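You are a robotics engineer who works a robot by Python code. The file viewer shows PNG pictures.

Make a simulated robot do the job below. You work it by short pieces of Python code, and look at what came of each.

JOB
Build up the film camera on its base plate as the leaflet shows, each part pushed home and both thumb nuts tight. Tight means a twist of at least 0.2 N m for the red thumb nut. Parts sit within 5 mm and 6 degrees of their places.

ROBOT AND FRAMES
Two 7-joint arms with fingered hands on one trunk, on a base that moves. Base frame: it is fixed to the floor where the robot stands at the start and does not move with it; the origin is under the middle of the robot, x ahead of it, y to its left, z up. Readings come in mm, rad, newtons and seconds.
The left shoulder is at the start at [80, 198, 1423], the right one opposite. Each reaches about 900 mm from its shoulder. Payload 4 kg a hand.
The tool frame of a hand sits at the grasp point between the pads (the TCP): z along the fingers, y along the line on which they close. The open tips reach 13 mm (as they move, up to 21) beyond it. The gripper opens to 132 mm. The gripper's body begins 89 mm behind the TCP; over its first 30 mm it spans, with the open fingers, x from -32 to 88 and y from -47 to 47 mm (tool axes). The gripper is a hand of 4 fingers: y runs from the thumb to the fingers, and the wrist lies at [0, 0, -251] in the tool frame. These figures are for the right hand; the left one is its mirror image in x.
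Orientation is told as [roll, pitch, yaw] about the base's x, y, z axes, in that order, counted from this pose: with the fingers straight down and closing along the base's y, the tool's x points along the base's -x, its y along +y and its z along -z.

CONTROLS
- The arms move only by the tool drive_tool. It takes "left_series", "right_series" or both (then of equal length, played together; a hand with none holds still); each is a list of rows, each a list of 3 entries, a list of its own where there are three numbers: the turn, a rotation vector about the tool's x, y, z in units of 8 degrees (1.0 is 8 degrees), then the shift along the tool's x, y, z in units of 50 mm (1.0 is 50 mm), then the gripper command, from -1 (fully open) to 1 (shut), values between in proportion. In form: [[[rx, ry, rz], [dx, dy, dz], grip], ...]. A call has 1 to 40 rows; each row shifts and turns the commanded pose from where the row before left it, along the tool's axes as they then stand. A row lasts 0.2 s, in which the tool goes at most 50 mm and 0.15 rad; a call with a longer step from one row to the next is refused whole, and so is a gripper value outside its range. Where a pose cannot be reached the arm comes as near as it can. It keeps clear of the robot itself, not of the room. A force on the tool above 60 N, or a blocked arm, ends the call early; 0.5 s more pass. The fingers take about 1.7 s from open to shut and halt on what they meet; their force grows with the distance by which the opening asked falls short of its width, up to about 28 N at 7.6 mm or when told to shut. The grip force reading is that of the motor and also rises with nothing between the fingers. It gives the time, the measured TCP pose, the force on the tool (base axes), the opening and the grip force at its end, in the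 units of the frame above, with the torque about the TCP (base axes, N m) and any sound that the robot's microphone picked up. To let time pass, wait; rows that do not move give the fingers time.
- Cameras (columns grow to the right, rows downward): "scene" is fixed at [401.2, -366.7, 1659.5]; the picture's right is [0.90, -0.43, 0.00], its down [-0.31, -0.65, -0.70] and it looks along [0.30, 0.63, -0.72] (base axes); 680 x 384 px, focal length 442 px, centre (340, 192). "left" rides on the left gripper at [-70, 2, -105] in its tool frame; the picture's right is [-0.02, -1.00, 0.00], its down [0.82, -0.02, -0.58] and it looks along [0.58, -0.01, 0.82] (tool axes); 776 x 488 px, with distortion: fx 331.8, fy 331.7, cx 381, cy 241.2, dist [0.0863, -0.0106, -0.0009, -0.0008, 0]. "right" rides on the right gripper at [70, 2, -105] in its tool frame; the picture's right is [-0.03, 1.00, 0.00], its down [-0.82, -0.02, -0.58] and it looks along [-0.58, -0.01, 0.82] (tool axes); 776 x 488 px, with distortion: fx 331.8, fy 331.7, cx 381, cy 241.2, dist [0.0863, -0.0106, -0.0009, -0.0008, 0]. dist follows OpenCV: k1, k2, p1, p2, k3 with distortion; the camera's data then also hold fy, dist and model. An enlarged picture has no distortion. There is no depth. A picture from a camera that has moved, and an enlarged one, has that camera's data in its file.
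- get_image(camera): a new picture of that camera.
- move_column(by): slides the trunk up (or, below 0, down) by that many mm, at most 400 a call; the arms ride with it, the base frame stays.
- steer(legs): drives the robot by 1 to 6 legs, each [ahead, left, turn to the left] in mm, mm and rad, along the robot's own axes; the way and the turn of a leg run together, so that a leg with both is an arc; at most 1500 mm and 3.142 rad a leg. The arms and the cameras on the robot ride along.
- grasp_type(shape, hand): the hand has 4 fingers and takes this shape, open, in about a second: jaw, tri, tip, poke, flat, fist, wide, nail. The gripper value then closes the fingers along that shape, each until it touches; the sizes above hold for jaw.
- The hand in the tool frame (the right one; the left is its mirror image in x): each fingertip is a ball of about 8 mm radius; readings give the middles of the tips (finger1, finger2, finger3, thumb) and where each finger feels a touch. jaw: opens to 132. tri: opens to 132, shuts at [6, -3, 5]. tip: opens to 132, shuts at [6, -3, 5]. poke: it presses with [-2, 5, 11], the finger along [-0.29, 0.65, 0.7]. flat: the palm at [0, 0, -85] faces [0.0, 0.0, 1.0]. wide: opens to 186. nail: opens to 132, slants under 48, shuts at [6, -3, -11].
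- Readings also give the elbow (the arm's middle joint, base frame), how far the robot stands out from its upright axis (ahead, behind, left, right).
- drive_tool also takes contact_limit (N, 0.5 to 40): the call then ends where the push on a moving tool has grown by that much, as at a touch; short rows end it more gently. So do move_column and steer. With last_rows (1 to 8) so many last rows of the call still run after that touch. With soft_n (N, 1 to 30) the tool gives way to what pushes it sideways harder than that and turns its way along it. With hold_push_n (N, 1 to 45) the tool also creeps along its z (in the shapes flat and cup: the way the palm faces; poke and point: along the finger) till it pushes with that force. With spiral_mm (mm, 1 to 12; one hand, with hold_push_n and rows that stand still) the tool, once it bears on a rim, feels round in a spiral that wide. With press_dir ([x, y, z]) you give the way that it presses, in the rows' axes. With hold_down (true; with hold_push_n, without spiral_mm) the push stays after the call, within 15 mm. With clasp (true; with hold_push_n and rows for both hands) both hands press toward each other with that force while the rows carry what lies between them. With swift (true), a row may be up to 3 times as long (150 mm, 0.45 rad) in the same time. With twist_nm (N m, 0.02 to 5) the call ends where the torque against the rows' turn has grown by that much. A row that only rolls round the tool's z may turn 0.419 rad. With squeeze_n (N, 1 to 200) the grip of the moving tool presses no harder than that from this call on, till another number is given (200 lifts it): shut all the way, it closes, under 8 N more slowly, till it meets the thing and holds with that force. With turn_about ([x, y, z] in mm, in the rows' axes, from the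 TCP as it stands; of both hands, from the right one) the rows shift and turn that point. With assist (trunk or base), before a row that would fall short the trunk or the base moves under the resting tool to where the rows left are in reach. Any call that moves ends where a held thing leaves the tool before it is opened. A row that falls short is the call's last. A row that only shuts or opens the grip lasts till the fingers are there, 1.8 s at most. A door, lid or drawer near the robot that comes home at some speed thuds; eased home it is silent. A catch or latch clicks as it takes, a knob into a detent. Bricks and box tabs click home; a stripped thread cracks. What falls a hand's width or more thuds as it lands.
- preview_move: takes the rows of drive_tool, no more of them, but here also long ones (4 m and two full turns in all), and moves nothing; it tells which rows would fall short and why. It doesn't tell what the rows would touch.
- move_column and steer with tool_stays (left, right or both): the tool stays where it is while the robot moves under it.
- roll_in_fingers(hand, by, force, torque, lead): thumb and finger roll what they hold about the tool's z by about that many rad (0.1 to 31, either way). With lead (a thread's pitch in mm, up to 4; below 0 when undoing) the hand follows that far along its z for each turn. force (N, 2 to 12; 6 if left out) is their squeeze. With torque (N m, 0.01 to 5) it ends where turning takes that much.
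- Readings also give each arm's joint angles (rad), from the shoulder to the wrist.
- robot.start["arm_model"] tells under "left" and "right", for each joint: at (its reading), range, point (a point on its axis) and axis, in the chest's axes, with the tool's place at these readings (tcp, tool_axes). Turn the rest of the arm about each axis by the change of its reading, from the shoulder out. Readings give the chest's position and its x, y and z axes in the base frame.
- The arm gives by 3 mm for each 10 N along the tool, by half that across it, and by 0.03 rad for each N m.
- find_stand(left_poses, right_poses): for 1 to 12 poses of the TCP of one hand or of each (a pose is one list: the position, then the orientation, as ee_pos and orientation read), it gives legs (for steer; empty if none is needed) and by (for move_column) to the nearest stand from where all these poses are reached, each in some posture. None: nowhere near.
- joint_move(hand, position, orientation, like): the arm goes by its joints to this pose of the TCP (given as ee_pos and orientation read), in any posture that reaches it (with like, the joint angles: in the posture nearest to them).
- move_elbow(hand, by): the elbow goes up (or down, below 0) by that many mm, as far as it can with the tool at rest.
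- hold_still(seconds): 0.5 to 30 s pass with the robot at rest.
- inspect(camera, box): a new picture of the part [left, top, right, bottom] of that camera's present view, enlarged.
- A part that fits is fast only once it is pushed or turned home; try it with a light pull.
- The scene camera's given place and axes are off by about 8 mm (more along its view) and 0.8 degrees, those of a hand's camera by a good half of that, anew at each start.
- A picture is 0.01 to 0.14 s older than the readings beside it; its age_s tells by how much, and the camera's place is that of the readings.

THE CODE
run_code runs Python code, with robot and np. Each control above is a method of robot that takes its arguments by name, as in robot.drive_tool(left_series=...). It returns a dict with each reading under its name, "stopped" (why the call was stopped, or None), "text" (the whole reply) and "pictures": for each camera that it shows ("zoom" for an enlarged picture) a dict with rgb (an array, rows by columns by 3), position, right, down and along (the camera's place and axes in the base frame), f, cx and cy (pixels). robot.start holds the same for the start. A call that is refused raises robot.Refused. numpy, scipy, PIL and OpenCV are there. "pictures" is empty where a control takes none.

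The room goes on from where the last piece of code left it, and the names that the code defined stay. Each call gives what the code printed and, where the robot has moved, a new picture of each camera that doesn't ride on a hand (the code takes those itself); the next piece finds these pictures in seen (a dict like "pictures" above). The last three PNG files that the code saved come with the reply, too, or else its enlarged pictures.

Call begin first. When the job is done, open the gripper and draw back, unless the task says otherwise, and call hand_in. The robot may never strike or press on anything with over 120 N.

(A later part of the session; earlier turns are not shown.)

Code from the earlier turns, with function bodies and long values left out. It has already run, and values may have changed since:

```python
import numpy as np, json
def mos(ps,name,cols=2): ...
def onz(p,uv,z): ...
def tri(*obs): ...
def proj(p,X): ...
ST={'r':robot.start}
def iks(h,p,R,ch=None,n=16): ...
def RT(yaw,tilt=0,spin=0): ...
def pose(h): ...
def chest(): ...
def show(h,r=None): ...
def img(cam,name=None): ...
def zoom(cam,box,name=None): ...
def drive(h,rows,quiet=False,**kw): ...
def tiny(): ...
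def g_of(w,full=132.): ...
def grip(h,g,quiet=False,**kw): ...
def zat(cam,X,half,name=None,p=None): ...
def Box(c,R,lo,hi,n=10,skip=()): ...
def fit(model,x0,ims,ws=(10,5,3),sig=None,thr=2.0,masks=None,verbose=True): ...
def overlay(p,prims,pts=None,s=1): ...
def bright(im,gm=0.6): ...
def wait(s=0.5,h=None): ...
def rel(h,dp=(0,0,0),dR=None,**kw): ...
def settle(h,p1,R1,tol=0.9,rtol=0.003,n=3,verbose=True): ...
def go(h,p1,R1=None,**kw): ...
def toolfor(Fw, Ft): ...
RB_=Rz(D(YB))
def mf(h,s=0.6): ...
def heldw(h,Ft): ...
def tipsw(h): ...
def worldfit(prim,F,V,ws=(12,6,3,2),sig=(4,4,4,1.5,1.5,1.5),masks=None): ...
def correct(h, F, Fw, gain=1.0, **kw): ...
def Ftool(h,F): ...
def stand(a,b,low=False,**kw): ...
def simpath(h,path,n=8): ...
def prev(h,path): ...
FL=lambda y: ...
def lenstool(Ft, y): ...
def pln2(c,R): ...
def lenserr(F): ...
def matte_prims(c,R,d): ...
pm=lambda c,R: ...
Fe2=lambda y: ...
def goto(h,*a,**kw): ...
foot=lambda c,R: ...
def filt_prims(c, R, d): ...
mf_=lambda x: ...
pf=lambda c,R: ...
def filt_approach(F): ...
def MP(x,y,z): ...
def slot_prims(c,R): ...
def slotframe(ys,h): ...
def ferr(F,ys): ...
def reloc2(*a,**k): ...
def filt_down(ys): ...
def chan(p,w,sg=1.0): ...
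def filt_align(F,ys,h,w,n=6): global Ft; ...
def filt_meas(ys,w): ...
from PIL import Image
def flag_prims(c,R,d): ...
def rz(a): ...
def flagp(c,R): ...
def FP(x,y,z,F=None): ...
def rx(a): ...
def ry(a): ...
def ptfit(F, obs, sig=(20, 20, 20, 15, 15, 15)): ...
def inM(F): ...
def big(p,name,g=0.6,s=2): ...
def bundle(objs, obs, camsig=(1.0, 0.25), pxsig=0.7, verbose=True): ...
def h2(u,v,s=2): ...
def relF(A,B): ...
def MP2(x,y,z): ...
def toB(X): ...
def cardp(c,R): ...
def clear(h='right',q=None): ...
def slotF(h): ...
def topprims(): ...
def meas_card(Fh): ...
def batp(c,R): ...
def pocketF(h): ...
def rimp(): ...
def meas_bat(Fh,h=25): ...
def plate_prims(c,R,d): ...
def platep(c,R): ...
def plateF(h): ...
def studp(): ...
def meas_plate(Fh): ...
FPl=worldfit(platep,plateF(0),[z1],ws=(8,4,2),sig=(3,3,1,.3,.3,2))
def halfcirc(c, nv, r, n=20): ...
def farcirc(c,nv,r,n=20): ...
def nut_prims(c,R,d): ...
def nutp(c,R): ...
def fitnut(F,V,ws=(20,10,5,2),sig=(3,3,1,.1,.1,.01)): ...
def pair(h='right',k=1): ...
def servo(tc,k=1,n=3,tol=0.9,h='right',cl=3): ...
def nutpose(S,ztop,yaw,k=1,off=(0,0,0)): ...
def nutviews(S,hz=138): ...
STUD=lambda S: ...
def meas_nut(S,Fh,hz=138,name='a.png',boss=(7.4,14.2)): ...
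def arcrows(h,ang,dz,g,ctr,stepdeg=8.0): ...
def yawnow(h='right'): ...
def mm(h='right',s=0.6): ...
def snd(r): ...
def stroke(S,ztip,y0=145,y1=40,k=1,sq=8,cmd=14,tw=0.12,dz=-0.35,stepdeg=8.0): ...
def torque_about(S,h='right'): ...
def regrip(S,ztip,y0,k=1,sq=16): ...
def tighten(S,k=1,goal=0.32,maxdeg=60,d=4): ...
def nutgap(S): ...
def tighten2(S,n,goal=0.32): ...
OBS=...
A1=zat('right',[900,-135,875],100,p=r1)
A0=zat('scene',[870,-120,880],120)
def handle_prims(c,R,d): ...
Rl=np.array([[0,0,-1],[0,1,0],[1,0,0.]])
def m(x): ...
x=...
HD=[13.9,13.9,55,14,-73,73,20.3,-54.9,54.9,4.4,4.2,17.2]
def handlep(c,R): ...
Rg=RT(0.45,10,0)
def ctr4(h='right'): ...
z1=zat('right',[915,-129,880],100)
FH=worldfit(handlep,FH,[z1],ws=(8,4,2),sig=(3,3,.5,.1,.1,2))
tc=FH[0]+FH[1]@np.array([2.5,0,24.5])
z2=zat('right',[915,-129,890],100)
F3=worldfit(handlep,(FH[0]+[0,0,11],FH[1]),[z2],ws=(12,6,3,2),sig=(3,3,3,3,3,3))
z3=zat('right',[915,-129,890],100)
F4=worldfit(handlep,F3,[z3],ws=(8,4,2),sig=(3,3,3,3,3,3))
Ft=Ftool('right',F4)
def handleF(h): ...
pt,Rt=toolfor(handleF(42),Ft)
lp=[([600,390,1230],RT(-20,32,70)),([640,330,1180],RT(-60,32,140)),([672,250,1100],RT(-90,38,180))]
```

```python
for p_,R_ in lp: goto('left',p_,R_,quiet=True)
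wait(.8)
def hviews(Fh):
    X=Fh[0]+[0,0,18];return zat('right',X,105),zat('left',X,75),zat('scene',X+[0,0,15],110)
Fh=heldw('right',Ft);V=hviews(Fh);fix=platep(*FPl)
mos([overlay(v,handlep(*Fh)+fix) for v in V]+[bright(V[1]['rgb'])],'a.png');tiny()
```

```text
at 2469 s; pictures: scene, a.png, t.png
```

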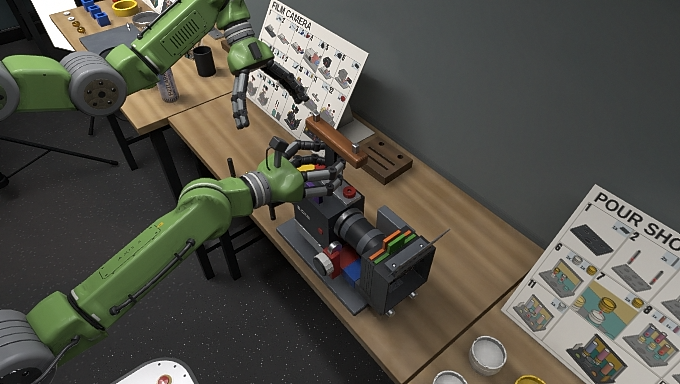

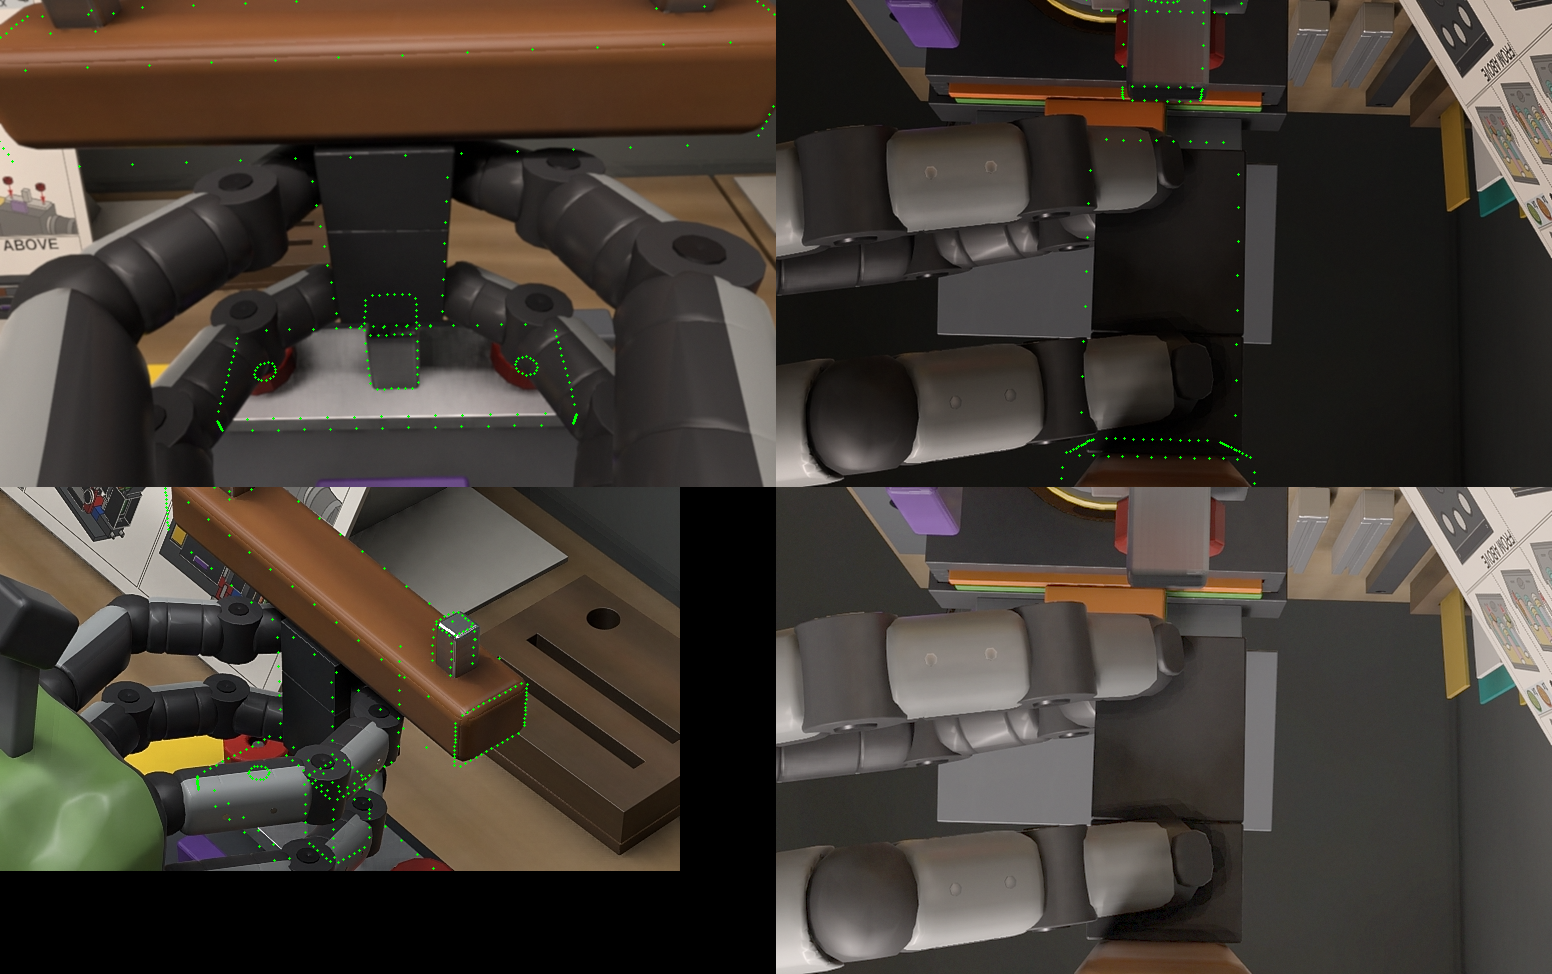

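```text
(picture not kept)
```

```python
print(relF(handleF(0),heldw('right',Ft)))
r=rel('right',[-0.5,0,-8],step=2,contact_limit=3,quiet=True);print(relF(handleF(0),heldw('right',Ft)))
r=rel('right',[0,0,-19],step=1.2,contact_limit=3);wait(.5);print(relF(handleF(0),heldw('right',Ft)),mf('right'))
Fh=heldw('right',Ft);V=hviews((Fh[0]-[0,0,10],Fh[1]))
mos([overlay(v,handlep(*Fh)+fix) for v in V]+[bright(V[1]['rgb'])],'a.png');tiny()
```

```text
(array([-0.93,  0.43, 41.13]), array([-0.09, -0.14,  0.06]))
(array([-0.78,  1.83, 32.63]), array([-0.09, -0.14,  0.06]))
R t 2472.0 p [ 663.9   27.6 1101.4] z[0.986, 0.024, -0.167] y[0.022, -1.0, -0.013] F [-0.2  0.6 -1.4] M [0.06 0.04 0.02] op 26.3 gf 15.6 q [-0.17 -0.62  0.87  1.48  2.62  0.41 -1.25] el [ 111.  -35. 1130.] STOP stopped in row 6 (right hand): the force on the tool changed by as much as was asked; the commanded pose now lies on the row's line, as far along as the tool got
(array([ 0.11,  1.84, 29.74]), array([-0.07, -0.08, -0.11])) [-0.84  0.77 -0.6 ]
at 2473 s; pictures: scene, a.png, t.png
```

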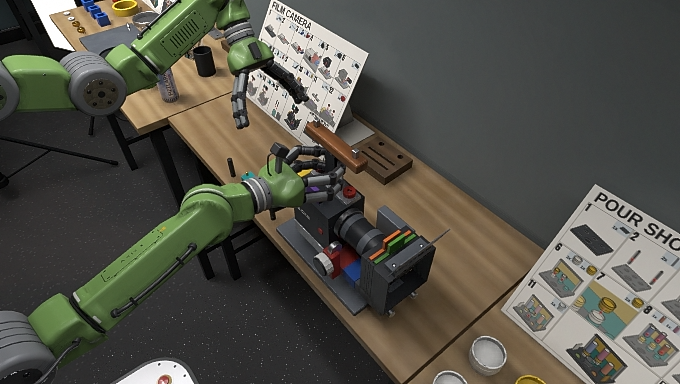

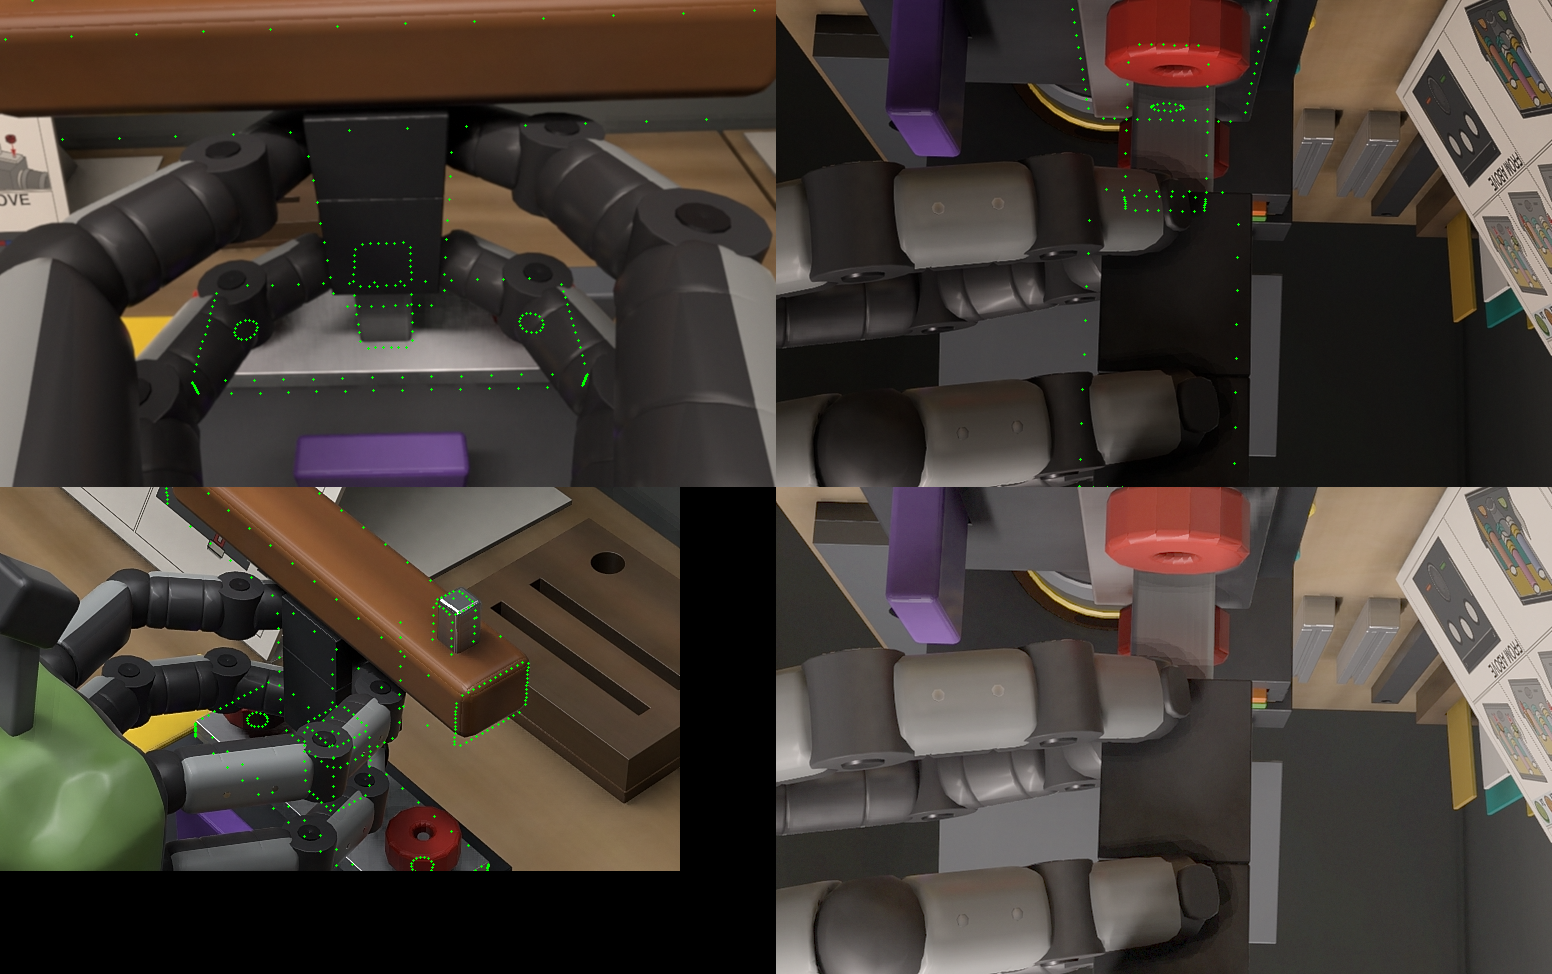

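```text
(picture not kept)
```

```python
for i in range(4):
    f=mf('right');d=np.array([np.clip(f[0]*.7,-.8,.8),np.clip(f[1]*.5,-.6,.6),0]) if i else np.array([-0.9,0.5,0])
    rel('right',d,quiet=True)
    h=relF(handleF(0),heldw('right',Ft))[0][2]
    r=rel('right',[0,0,-(h-14)],step=1.0,contact_limit=3.5,quiet=True);wait(.5);print(relF(handleF(0),heldw('right',Ft)),mf('right'))
    if not r['stopped'] or relF(handleF(0),heldw('right',Ft))[0][2]<17:break
Fh=heldw('right',Ft);V=hviews((Fh[0]-[0,0,5],Fh[1]))
mos([bright(V[0]['rgb']),bright(V[1]['rgb'])],'a.png');tiny()
```

```text
(array([-0.67, -0.85, 15.34]), array([-0.03, -0.08,  0.01])) [-2.83 -0.72 -0.66]
at 2479 s; pictures: scene, a.png, t.png
```

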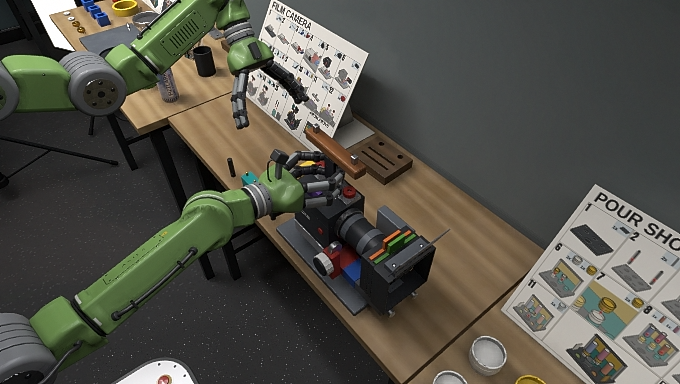

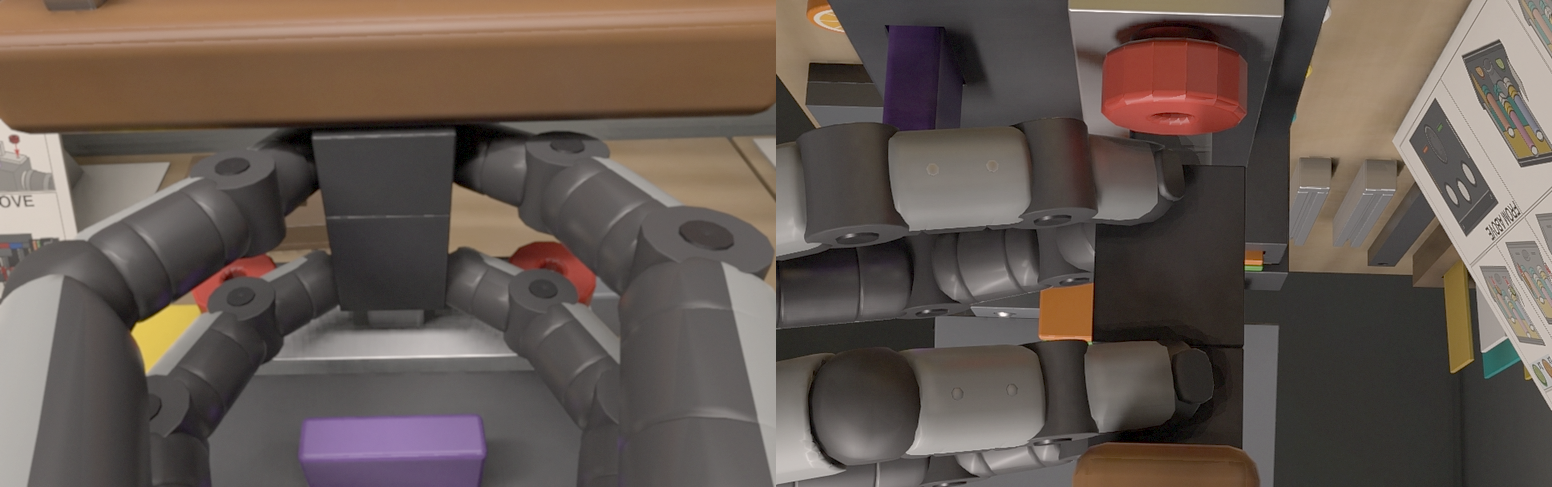

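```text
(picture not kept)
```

```python
rel('right',[-1,0,0],quiet=True)
r=rel('right',[0,0,-11],step=1.0,contact_limit=3.5,quiet=True);wait(.5);print(relF(handleF(0),heldw('right',Ft)),mf('right'),ST['r']['right_touch'])
drive('right',[[[0,0,0],[0,0,0],float(g_of(w))] for w in (28,32)],quiet=True,squeeze_n=200);wait(.5);print(mf('right'),ST['r']['right_touch'])
r=rel('right',[-22,0,-1],step=2,contact_limit=4);print(mf('right'),ST['r']['right_touch'])
V=hviews(handleF(0))
mos([overlay(v,handlep(*handleF(0))) for v in V],'a.png');tiny()
```

```text
R t 2481.1 p [ 663.6   29.4 1081. ] z[0.986, 0.023, -0.167] y[0.021, -1.0, -0.012] F [-0.1 -0.9 -1.8] M [-0.03  0.03 -0.01] op 26.3 gf 15.9 q [-0.18 -0.59  0.81  1.47  2.56  0.37 -1.16] el [ 112.  -31. 1124.] STOP stopped in row 7 (right hand): the force on the tool changed by as much as was asked; the commanded pose now lies on the row's line, as far along as the tool got
(array([ 0.67, -0.46,  9.24]), array([-0.05, -0.08, -0.11])) [-1.14 -1.65 -2.5 ] [[17.5, 14.1, 4.4], [-18.4, 14.5, 4.4], [-17.5, -14.2, 3.7], [18.9, -13.9, 3.7]]
[-0.14 -0.57 -0.51] [[26.7, 37.7, -10.0], None, None, [23.7, -25.4, -5.5]]
R t 2487.0 p [ 643.    29.6 1082.2] z[0.986, 0.028, -0.164] y[0.026, -1.0, -0.012] F [0.1 0.2 0. ] M [-0.01  0.    0.  ] op 31.5 gf 0.0 q [-0.19 -0.65  0.8   1.54  2.51  0.37 -1.11] el [  91.  -35. 1125.] 
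Traceback (most recent call last):
  File "code242", line 4, in <module>
    r=rel('right',[-22,0,-1],step=2,contact_limit=4);print(mf('right'),ST['r']['right_touch'])
                                                                       ~~~~~~~^^^^^^^^^^^^^^^
KeyError: 'right_touch'
at 2488 s; pictures: scene
```

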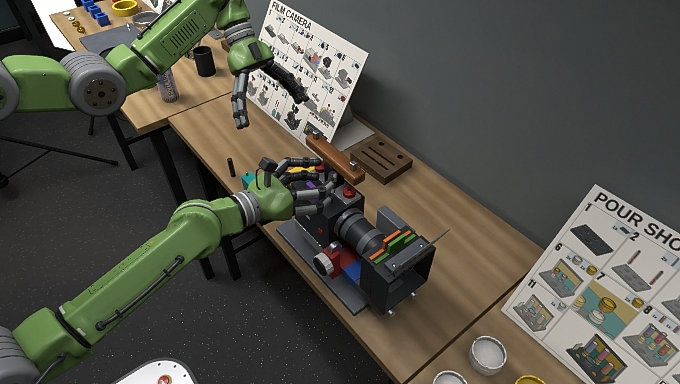

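```python
r=rel('right',[-5,0,4],step=2,contact_limit=3,quiet=True)
r=rel('right',[-4,0,16],step=3,contact_limit=3,quiet=True)
r=rel('right',[-30,0,20],step=6,contact_limit=3);wait(.6)
V=hviews(handleF(0));FH=worldfit(handlep,handleF(0),[V[0],V[2]],ws=(10,5,2),sig=(2,2,4,1,1,2));print(relF(handleF(0),FH))
mos([overlay(v,handlep(*FH)) for v in V]+[bright(zat('left',FPl[0],50)['rgb'])],'a.png');tiny()
```

```text
R t 2492.4 p [ 603.5   28.6 1121.6] z[0.986, 0.028, -0.165] y[0.026, -1.0, -0.013] F [0.8 0.2 0. ] M [0.03 0.01 0.  ] op 32.3 gf 0.0 q [-0.22 -0.84  0.88  1.71  2.52  0.46 -1.17] el [  55.  -46. 1140.] 
fit [ 0.31  0.67  0.46 -0.05 -0.04 -0.56] sd [0.09 0.05 0.06 0.05 0.08 0.07] n 270 inl 171
(array([-0.32, -0.66,  0.46]), array([ 0.06,  0.04, -0.56]))
at 2493 s; pictures: scene, a.png, t.png
```

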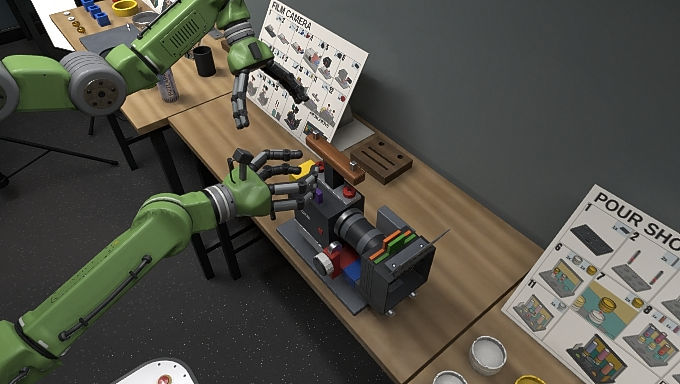

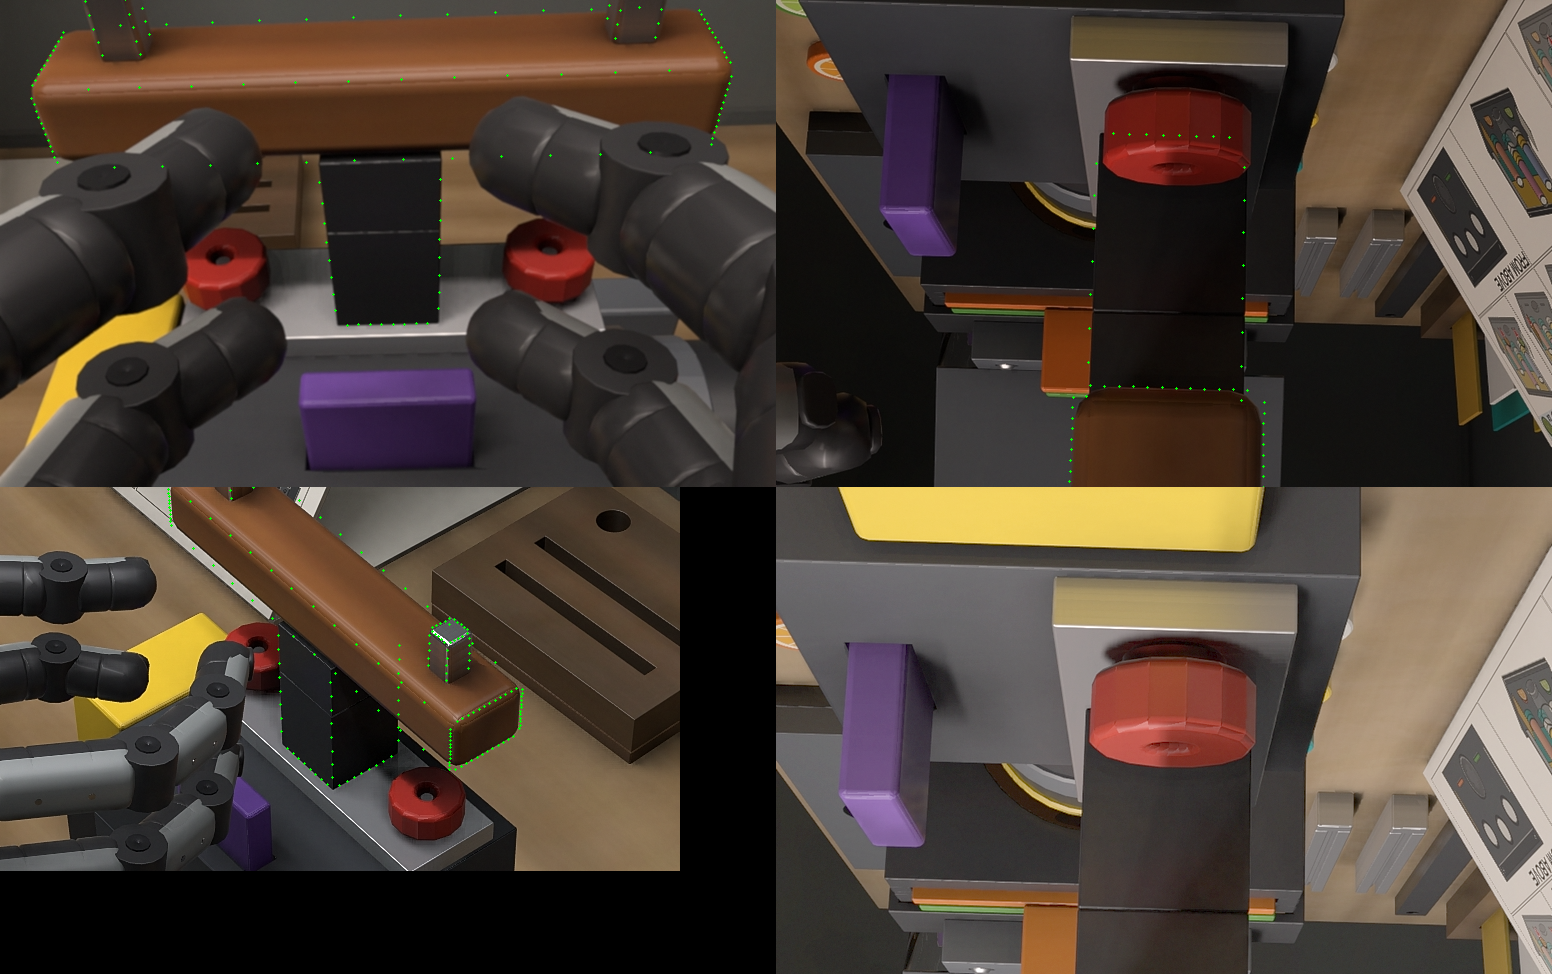

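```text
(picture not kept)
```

```python
def press(top,k=-1,fmax=12,d0=13):
    e=np.array(top)+[0,0,d0]-pair('right',k);rel('right',e,step=5,quiet=True,contact_limit=3)
    r=rel('right',[0,0,-d0+3],step=1,contact_limit=3,quiet=True)
    for i in range(8):
        r=rel('right',[0,0,-1.8],step=1,quiet=True);f=mf('right');print((pair('right',k)-top).round(1),f,snd(r))
        if f[2]>fmax:break
    rel('right',[0,0,28],step=5,quiet=True)
goto('right',[610,29,1172],quiet=True);grip('right',g_of(10),quiet=True)
rel('right',[62,0,0],step=10,quiet=True)
press(FH[0]+[0,0,75.3]);wait(.5)
s1=zat('scene',FH[0]+[0,0,40],110);F2=worldfit(handlep,FH,[s1],ws=(5,2),sig=(.3,.3,4,1,1,2));print(relF(handleF(0),F2))
mos([overlay(s1,handlep(*F2))],'a.png',1);tiny()
```

```text
R t 2500.4 p [ 670.8   29.7 1150.2] z[0.986, 0.027, -0.163] y[0.025, -1.0, -0.013] F [-0.1  0.2  2.4] M [-0.03  0.02  0.01] op 10.6 gf 0.1 q [-0.18 -0.65  1.    1.51  2.68  0.55 -1.39] el [ 124.  -31. 1142.] STOP stopped in row 7 (right hand): the force on the tool changed by as much as was asked; the commanded pose now lies on the row's line, as far along as the tool got
[-0.2  0.3  8. ] [0.53 0.38 3.22] []
[0.  1.1 7.3] [ 0.56 -0.18  4.99] []
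[0.4 2.1 8. ] [ 0.3 -0.2  8.1] []
[0.6 1.4 8.4] [-0.76 -0.71  9.55] []
[0.3 1.5 8.2] [ 0.93 -1.06 11.99] []
[0.4 1.8 8.2] [-0.71 -0.2  15.22] []
fit [ 0.07  0.05 -0.13 -0.01  0.    0.12] sd [0.19 0.24 0.33 0.07 0.1  0.08] n 145 inl 96
(array([-0.39, -0.71,  0.32]), array([ 0.06,  0.04, -0.44]))
at 2510 s; pictures: scene, a.png, t.png
```

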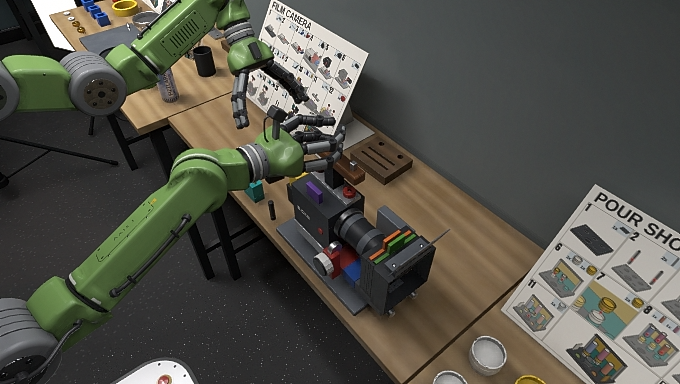

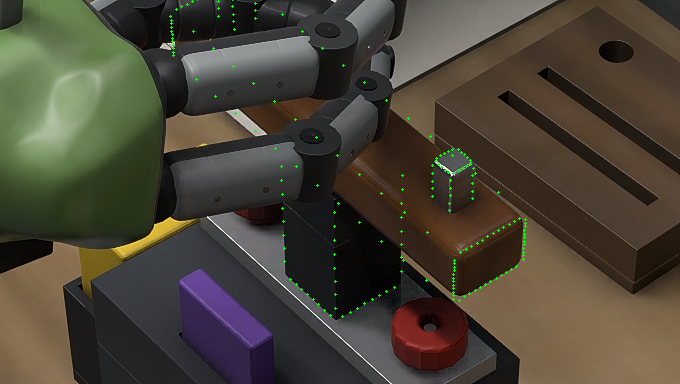

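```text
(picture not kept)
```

```python
goto('right',[600,30,1190],quiet=True)
goto('left',[660,380,1130],RT(-45,25,180),quiet=True)
goto('left',[690,450,1020],RT(0,22,180),g=-1,quiet=True);wait(.8);show('left')
l1=img('left')
def fl(p): return p['rgb'][::-1,::-1]
Z=[zat('left',X,52,p=l1) for X in ([828,550,900],[828,470,900],[828,385,900],[828,305,900])]
mos([fl(z) for z in Z],'a.png');Image.fromarray(fl(l1)).save('b.png');tiny()
```

```text
L t 2516.1 p [ 690.9  447.4 1018.2] z[0.374, -0.003, -0.928] y[-0.004, -1.0, 0.002] F [ 0.1 -0.6 -1.1] M [ 0.01  0.01 -0.01] op 131.6 gf 0.1 q [ 0.18  0.24  0.47  1.31  0.74 -2.01 -1.06] el [ 309.  400. 1153.]
at 2516 s; pictures: scene, a.png, b.png, t.png
```

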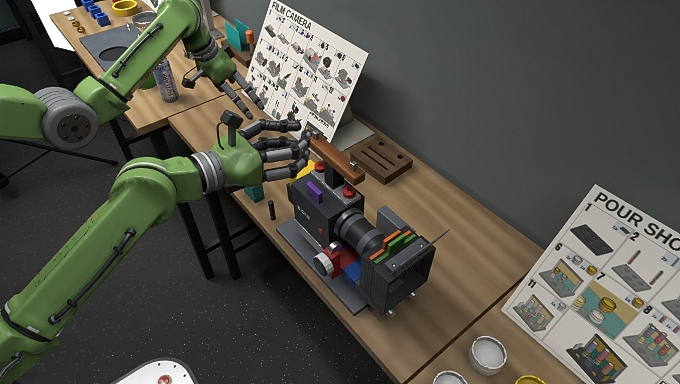

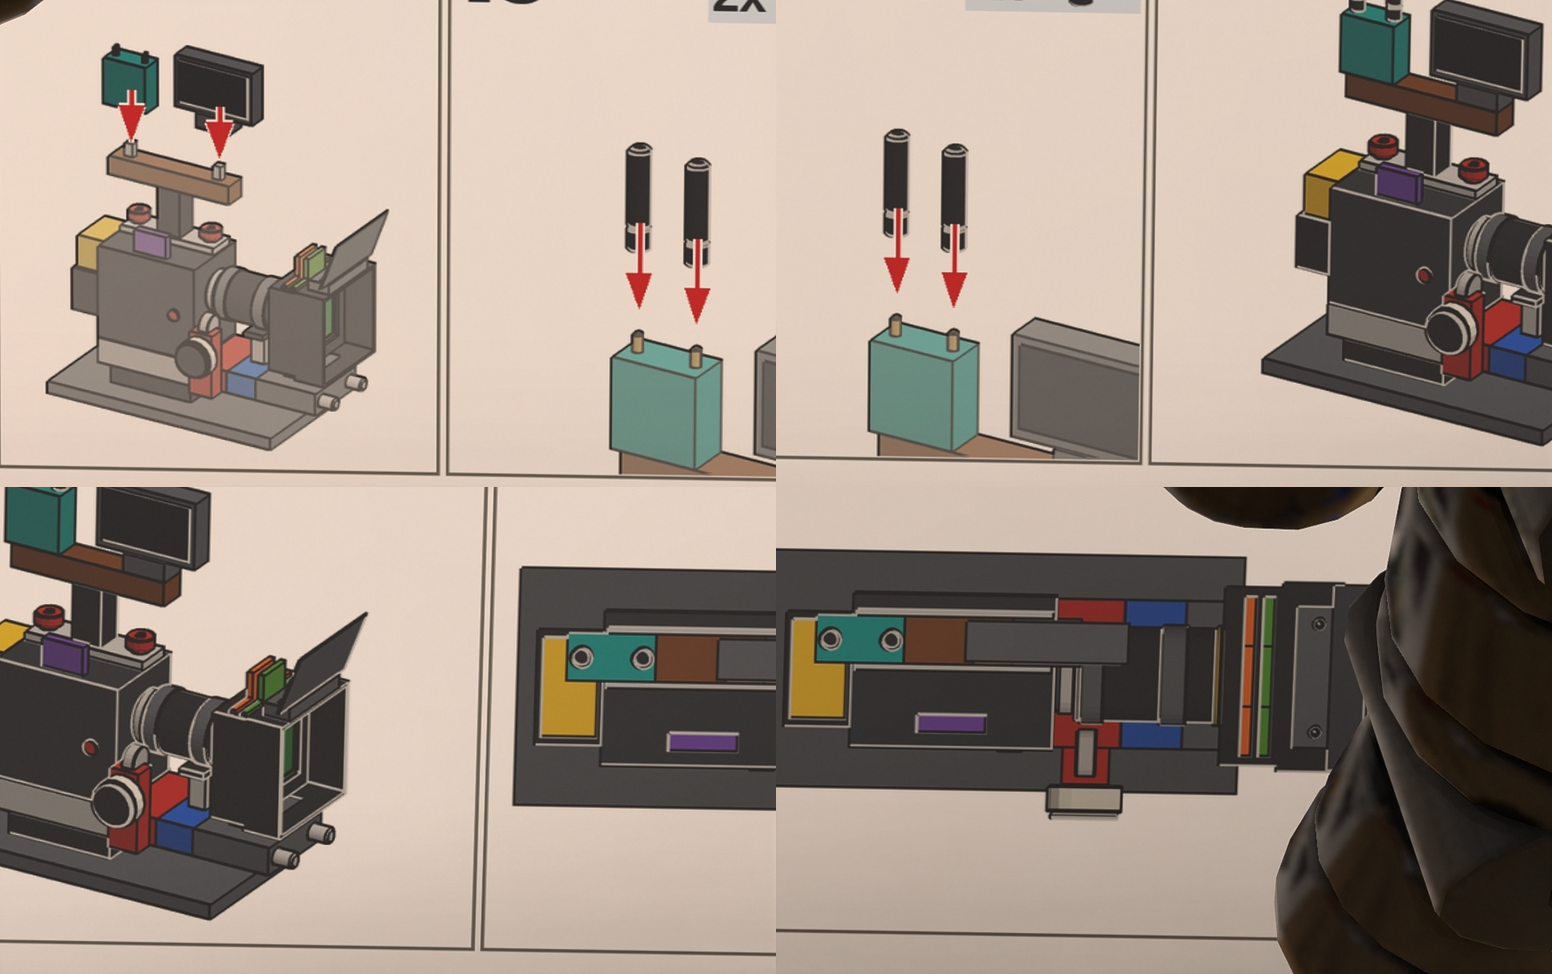

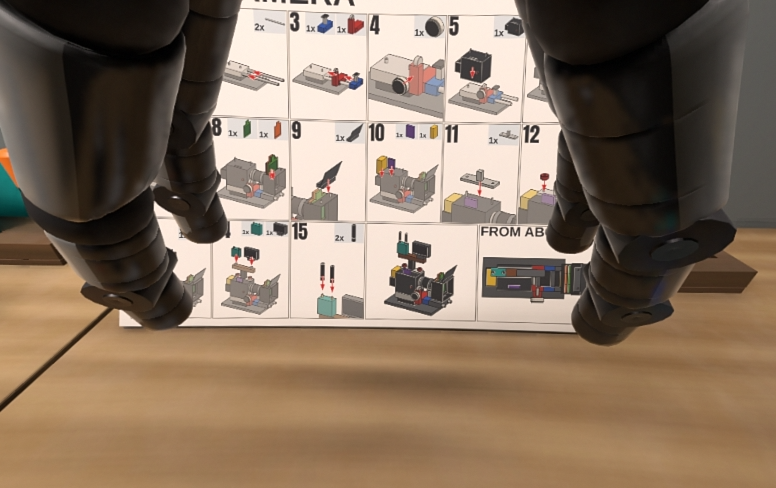

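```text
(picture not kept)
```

```python
OBS['handle']=([658,-45,1040],[688,103,1124]);OBS['shoes']=([667,-31,1120],[679,89,1141])
goto('left',[640,430,1200],RT(-20,30,170),quiet=True);show('left')
c,Rc=chest();print(c)
import itertools
for ba,bb in ((20,130),(50,130),(80,130),(50,40),(50,220)):
    ch=(np.array([ba,bb,1423.]),Rc)
    for yaw in (90,-90):
        for z in (1185,1215):
            s=iks('right',[673,-26,z],RT(yaw),ch,n=10)
            print(ba,bb,yaw,z,len(s),[q.round(2).tolist() for q in s if q[4]>0][:1])
tiny()
```

```text
L t 2517.6 p [ 640.7  428.1 1200.7] z[0.465, -0.173, -0.868] y[-0.198, -0.976, 0.088] F [0.4 0.5 0.2] M [ 0.01 -0.02  0.04] op 131.6 gf 0.0 q [ 0.26  0.07  1.05  1.33  1.42 -2.64 -0.71] el [ 308.  412. 1207.] 
[  55.25  171.83 1417.8 ]
20 130 90 1185 4 [[-0.08, 0.77, 0.9, 0.29, 1.03, -2.56, -2.04]]
20 130 90 1215 1 [[-0.08, 0.84, 0.8, 0.42, 1.88, 2.83, -1.19]]
20 130 -90 1185 4 [[-0.08, 0.78, 0.74, 0.51, 1.94, 2.76, 2.01]]
20 130 -90 1215 5 [[-0.08, 0.85, 0.98, 0.11, 1.0, -2.52, 1.08]]
50 130 90 1185 3 [[-0.08, 0.6, 1.19, 0.17, 2.11, 2.56, -0.95]]
50 130 90 1215 5 [[-0.08, 0.65, 1.12, 0.28, 1.89, 2.81, -1.17]]
50 130 -90 1185 4 [[-0.08, 0.59, 1.06, 0.38, 1.2, -2.76, 1.28]]
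50 130 -90 1215 6 [[-0.08, 0.65, 1.11, 0.29, 1.88, 2.82, 1.96]]
80 130 90 1185 3 [[-0.09, 0.42, 1.29, 0.33, 1.9, 2.8, -1.16]]
80 130 90 1215 4 [[-0.09, 0.49, 1.37, 0.19, 1.26, -2.82, -1.8]]
80 130 -90 1185 3 [[-0.09, 0.43, 1.4, 0.15, 2.07, 2.61, 2.15]]
80 130 -90 1215 6 [[-0.09, 0.49, 1.37, 0.19, 1.26, -2.82, 1.34]]
50 40 90 1185 3 [[-0.24, 0.68, 0.89, 0.48, 1.25, -2.81, -1.66]]
50 40 90 1215 3 [[-0.24, 0.74, 1.07, 0.17, 1.09, -2.64, -1.81]]
50 40 -90 1185 3 [[-0.24, 0.68, 0.9, 0.47, 1.91, 2.8, 2.14]]
50 40 -90 1215 3 [[-0.24, 0.75, 1.1, 0.11, 1.05, -2.58, 1.29]]
50 220 90 1185 1 [[0.08, 0.62, 1.24, 0.07, 2.18, 2.47, -1.05]]
50 220 90 1215 6 [[0.08, 0.66, 1.17, 0.19, 1.15, -2.7, -2.08]]
50 220 -90 1185 3 [[0.08, 0.59, 1.08, 0.35, 1.17, -2.72, 1.08]]
50 220 -90 1215 2 [[0.08, 0.66, 1.12, 0.27, 1.9, 2.8, 1.81]]
at 2518 s; pictures: scene, t.png
```

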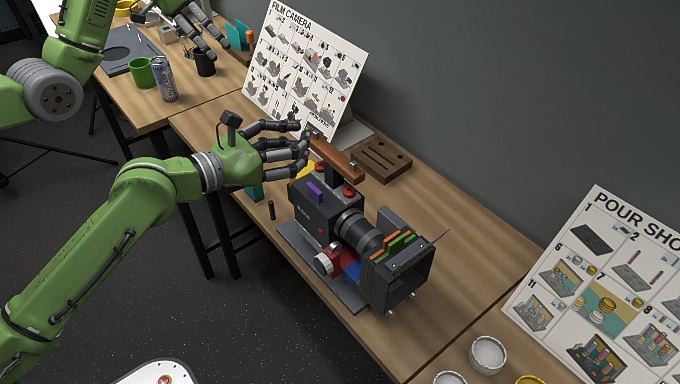

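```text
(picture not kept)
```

```python
goto('right',[620,0,1215],RT(165,-50),g=g_of(60),quiet=True)
goto('right',[650,-60,1215],RT(125,-22),quiet=True);show('right')
stand(140,10);show('right');print(clear())
prev('right',[([790,-150,1180],RT(90,0)),([790,-100,1010],RT(90,0)),([778,-60,925],RT(90,0))])
goto('right',[790,-150,1180],RT(90,0),quiet=True);print(clear())
goto('right',[795,-100,1020],RT(90,0),step=20,quiet=True);wait(1);print(clear());show('right')
r1=img('right');M1=zat('right',[778,-60,900],80,p=r1);M0=zat('scene',[778,-60,910],80)
goto('right',[830,-110,1010],RT(120,8),step=20,quiet=True);wait(1);print(clear())
r2=img('right');M2=zat('right',[778,-60,900],80,p=r2)
mos([bright(M1['rgb']),bright(M2['rgb']),M0,r2],'a.png');tiny()
```

```text
R t 2521.4 p [ 651.7  -58.1 1215.6] z[0.206, -0.309, -0.928] y[-0.821, -0.57, 0.007] F [ 0.4 -0.2 -0.1] M [-0.   -0.01 -0.02] op 59.0 gf 0.1 q [-0.1   0.19  1.5   0.49  1.73  2.59 -1.74] el [ 325.  -10. 1307.] 
base [138.65   1.95   0.15] None chest [ 143.74    2.16 1413.9 ]
R t 2523.5 p [ 738.3 -223.3 1213.4] z[0.21, -0.306, -0.929] y[-0.816, -0.578, 0.006] F [ 0.7 -0.1 -0.6] M [0.01 0.04 0.  ] op 59.0 gf 0.2 q [-0.1   0.18  1.5   0.5   1.73  2.58 -1.74] el [ 410. -171. 1305.] 
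{'body': 281, 'top': 272, 'post': 315, 'matte': 220, 'flag': 190, 'lens': 278, 'handle': 247, 'shoes': 243}
  sim [ 790. -150. 1180.] [-0.08  0.74  0.82  0.49  1.9   2.81 -1.16] el [ 503. -173. 1324.] err 0.000
  sim [ 790. -100. 1010.] [-0.16  0.73  0.24  0.84  2.31  2.28 -0.66] el [ 489. -151. 1223.] err 0.000
  sim [778. -60. 925.] [-0.24  0.78  0.04  0.76  2.51  1.94 -0.39] el [ 481. -132. 1207.] err 0.001
9 every row is in reach
{'body': 277, 'top': 262, 'post': 295, 'matte': 214, 'flag': 175, 'lens': 272, 'handle': 228, 'shoes': 228}
{'body': 186, 'top': 167, 'post': 180, 'matte': 133, 'flag': 101, 'lens': 181, 'handle': 108, 'shoes': 100}
R t 2529.3 p [ 792.5  -97.4 1020.9] z[0.001, -0.003, -1.0] y[-1.0, 0.003, -0.001] F [ 0.   0.5 -0.1] M [0.01 0.01 0.02] op 59.0 gf 0.0 q [-0.16  0.68  0.43  0.66  2.37  2.2  -0.61] el [ 487. -146. 1253.] 
{'body': 223, 'top': 207, 'post': 226, 'matte': 163, 'flag': 127, 'lens': 217, 'handle': 152, 'shoes': 149}
at 2532 s; pictures: scene, a.png, t.png
```

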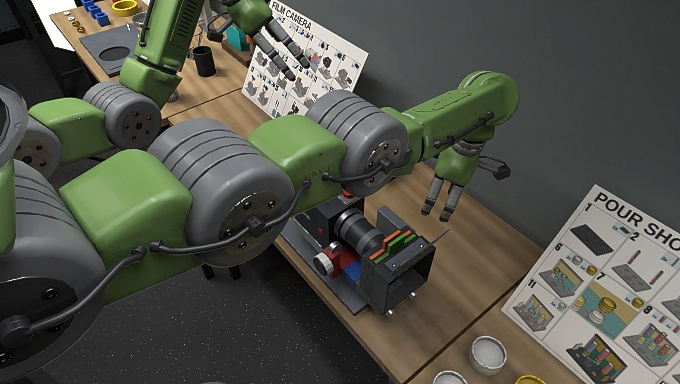

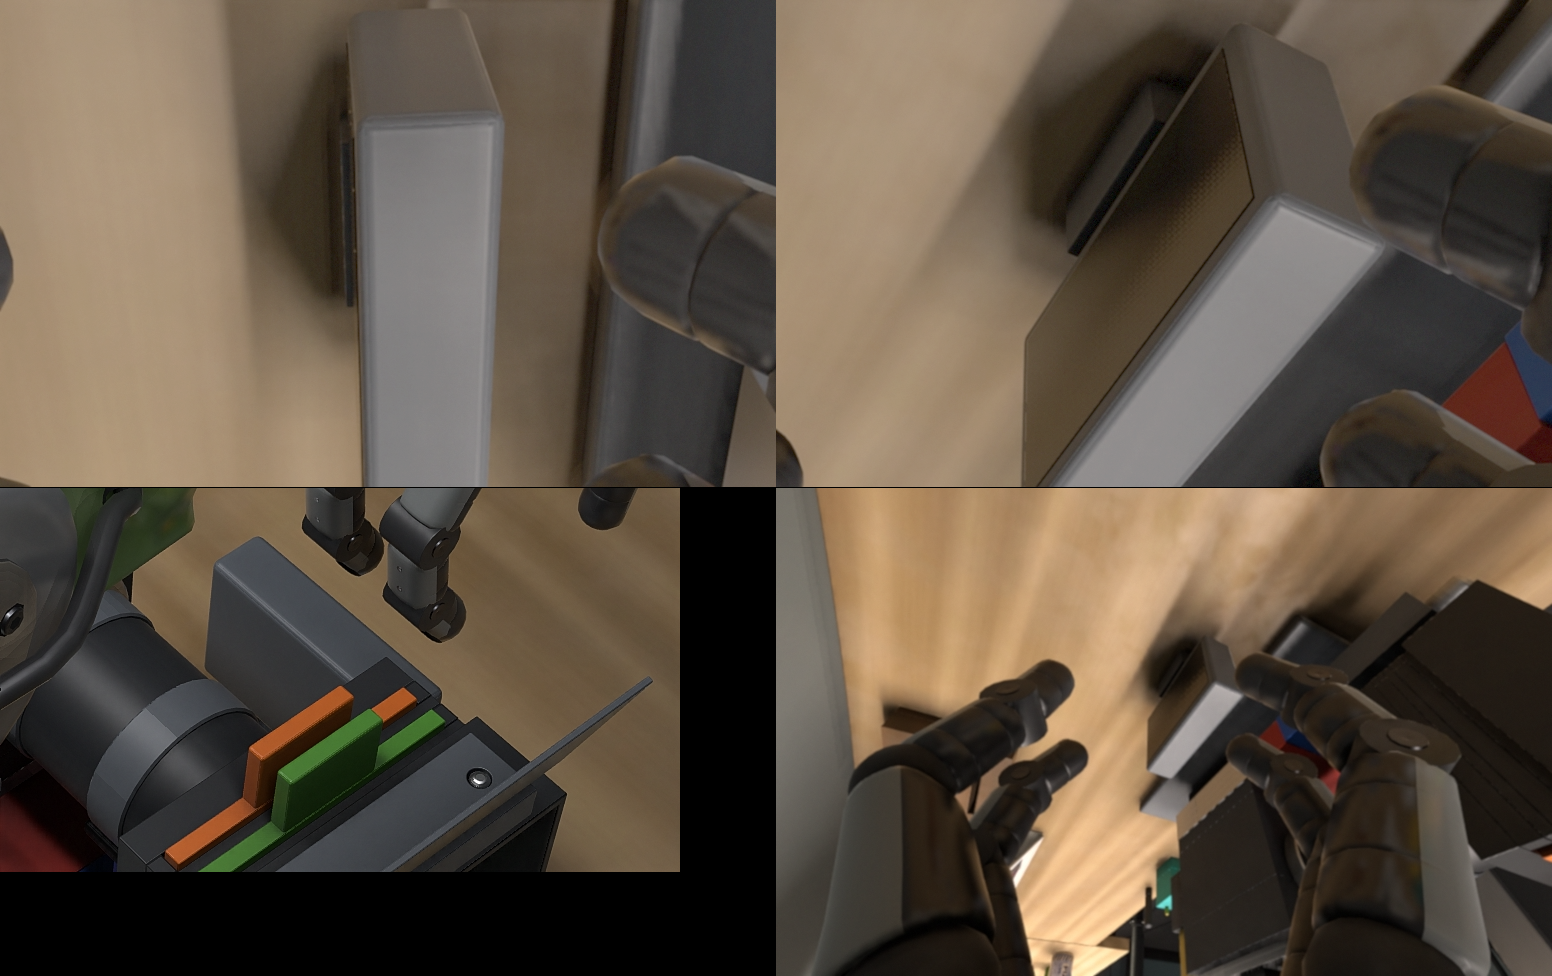

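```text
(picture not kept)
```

```python
import inspect as _i
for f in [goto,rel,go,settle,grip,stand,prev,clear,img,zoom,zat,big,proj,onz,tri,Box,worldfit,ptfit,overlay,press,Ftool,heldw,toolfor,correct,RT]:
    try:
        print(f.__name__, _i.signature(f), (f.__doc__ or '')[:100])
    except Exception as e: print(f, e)
print(OBS)
print(pose('right'))
print(M1.keys() if isinstance(M1,dict) else type(M1))
```

```text
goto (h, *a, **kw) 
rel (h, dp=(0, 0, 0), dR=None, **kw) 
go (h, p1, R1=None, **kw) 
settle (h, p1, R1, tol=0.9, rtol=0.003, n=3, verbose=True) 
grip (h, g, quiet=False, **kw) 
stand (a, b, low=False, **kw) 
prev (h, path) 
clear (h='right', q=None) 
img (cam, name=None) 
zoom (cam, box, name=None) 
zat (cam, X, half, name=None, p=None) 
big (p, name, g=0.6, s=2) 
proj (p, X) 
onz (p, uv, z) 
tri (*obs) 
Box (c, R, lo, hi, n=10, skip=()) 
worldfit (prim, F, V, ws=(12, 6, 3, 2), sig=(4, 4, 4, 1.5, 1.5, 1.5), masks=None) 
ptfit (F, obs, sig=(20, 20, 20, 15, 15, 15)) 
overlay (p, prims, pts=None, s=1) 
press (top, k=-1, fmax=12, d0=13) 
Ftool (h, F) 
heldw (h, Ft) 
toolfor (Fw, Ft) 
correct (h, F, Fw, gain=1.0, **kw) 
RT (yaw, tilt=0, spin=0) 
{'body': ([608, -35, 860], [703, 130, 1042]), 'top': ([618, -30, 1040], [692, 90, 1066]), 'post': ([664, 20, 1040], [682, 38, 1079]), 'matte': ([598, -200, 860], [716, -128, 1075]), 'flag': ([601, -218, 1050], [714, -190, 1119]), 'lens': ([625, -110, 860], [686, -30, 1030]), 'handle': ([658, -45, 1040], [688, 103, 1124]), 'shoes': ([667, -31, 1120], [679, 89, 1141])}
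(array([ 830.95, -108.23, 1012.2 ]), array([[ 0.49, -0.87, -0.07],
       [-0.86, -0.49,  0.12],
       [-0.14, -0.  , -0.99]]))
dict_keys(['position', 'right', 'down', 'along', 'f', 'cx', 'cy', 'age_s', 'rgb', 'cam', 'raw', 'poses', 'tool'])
at 2532 s; pictures: none, as the robot has not moved
```

```python
from PIL import Image
wait(0.5)
r2=img('right','r2')
s0=img('scene','s0')
for k in ['M0','M1','M2']:
    P=globals()[k]; print(k,P['rgb'].shape,P['position'],P['f'])
Image.fromarray(M1['rgb']).save('M1.png'); Image.fromarray(M2['rgb']).save('M2.png'); big(r2,'r2b.png')
```

```text
Traceback (most recent call last):
  File "code249", line 3, in <module>
    r2=img('right','r2')
  File "code10", line 28, in img
    if name: Image.fromarray(p['rgb']).save(name)
             ~~~~~~~~~~~~~~~~~~~~~~~~~~~~~~^^^^^^
ValueError: unknown file extension:
at 2532 s; pictures: scene
```

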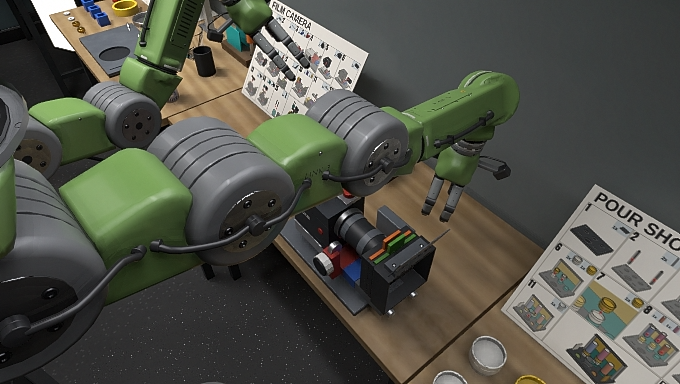

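```python
r2=img('right')
for k in ['M0','M1','M2']:
    P=globals()[k]; print(k,P['rgb'].shape,P['position'],P['f'])
Image.fromarray(M1['rgb']).save('M1.png'); Image.fromarray(M2['rgb']).save('M2.png'); big(r2,'r2b.png')
print(r2['position'],r2['f'],r2['cx'],r2['cy'])
```

```text
M0 (384, 680, 3) [ 299.86 -457.56 1659.24] 2651.0
M1 (487, 776, 3) [ 790.05 -171.13 1127.98] 1225.9
M2 (487, 776, 3) [ 871.38 -186.38 1106.57] 1253.1
[ 872.   -186.83 1108.06] 331.8 381.0 241.2
at 2532 s; pictures: M1.png, M2.png, r2b.png
```

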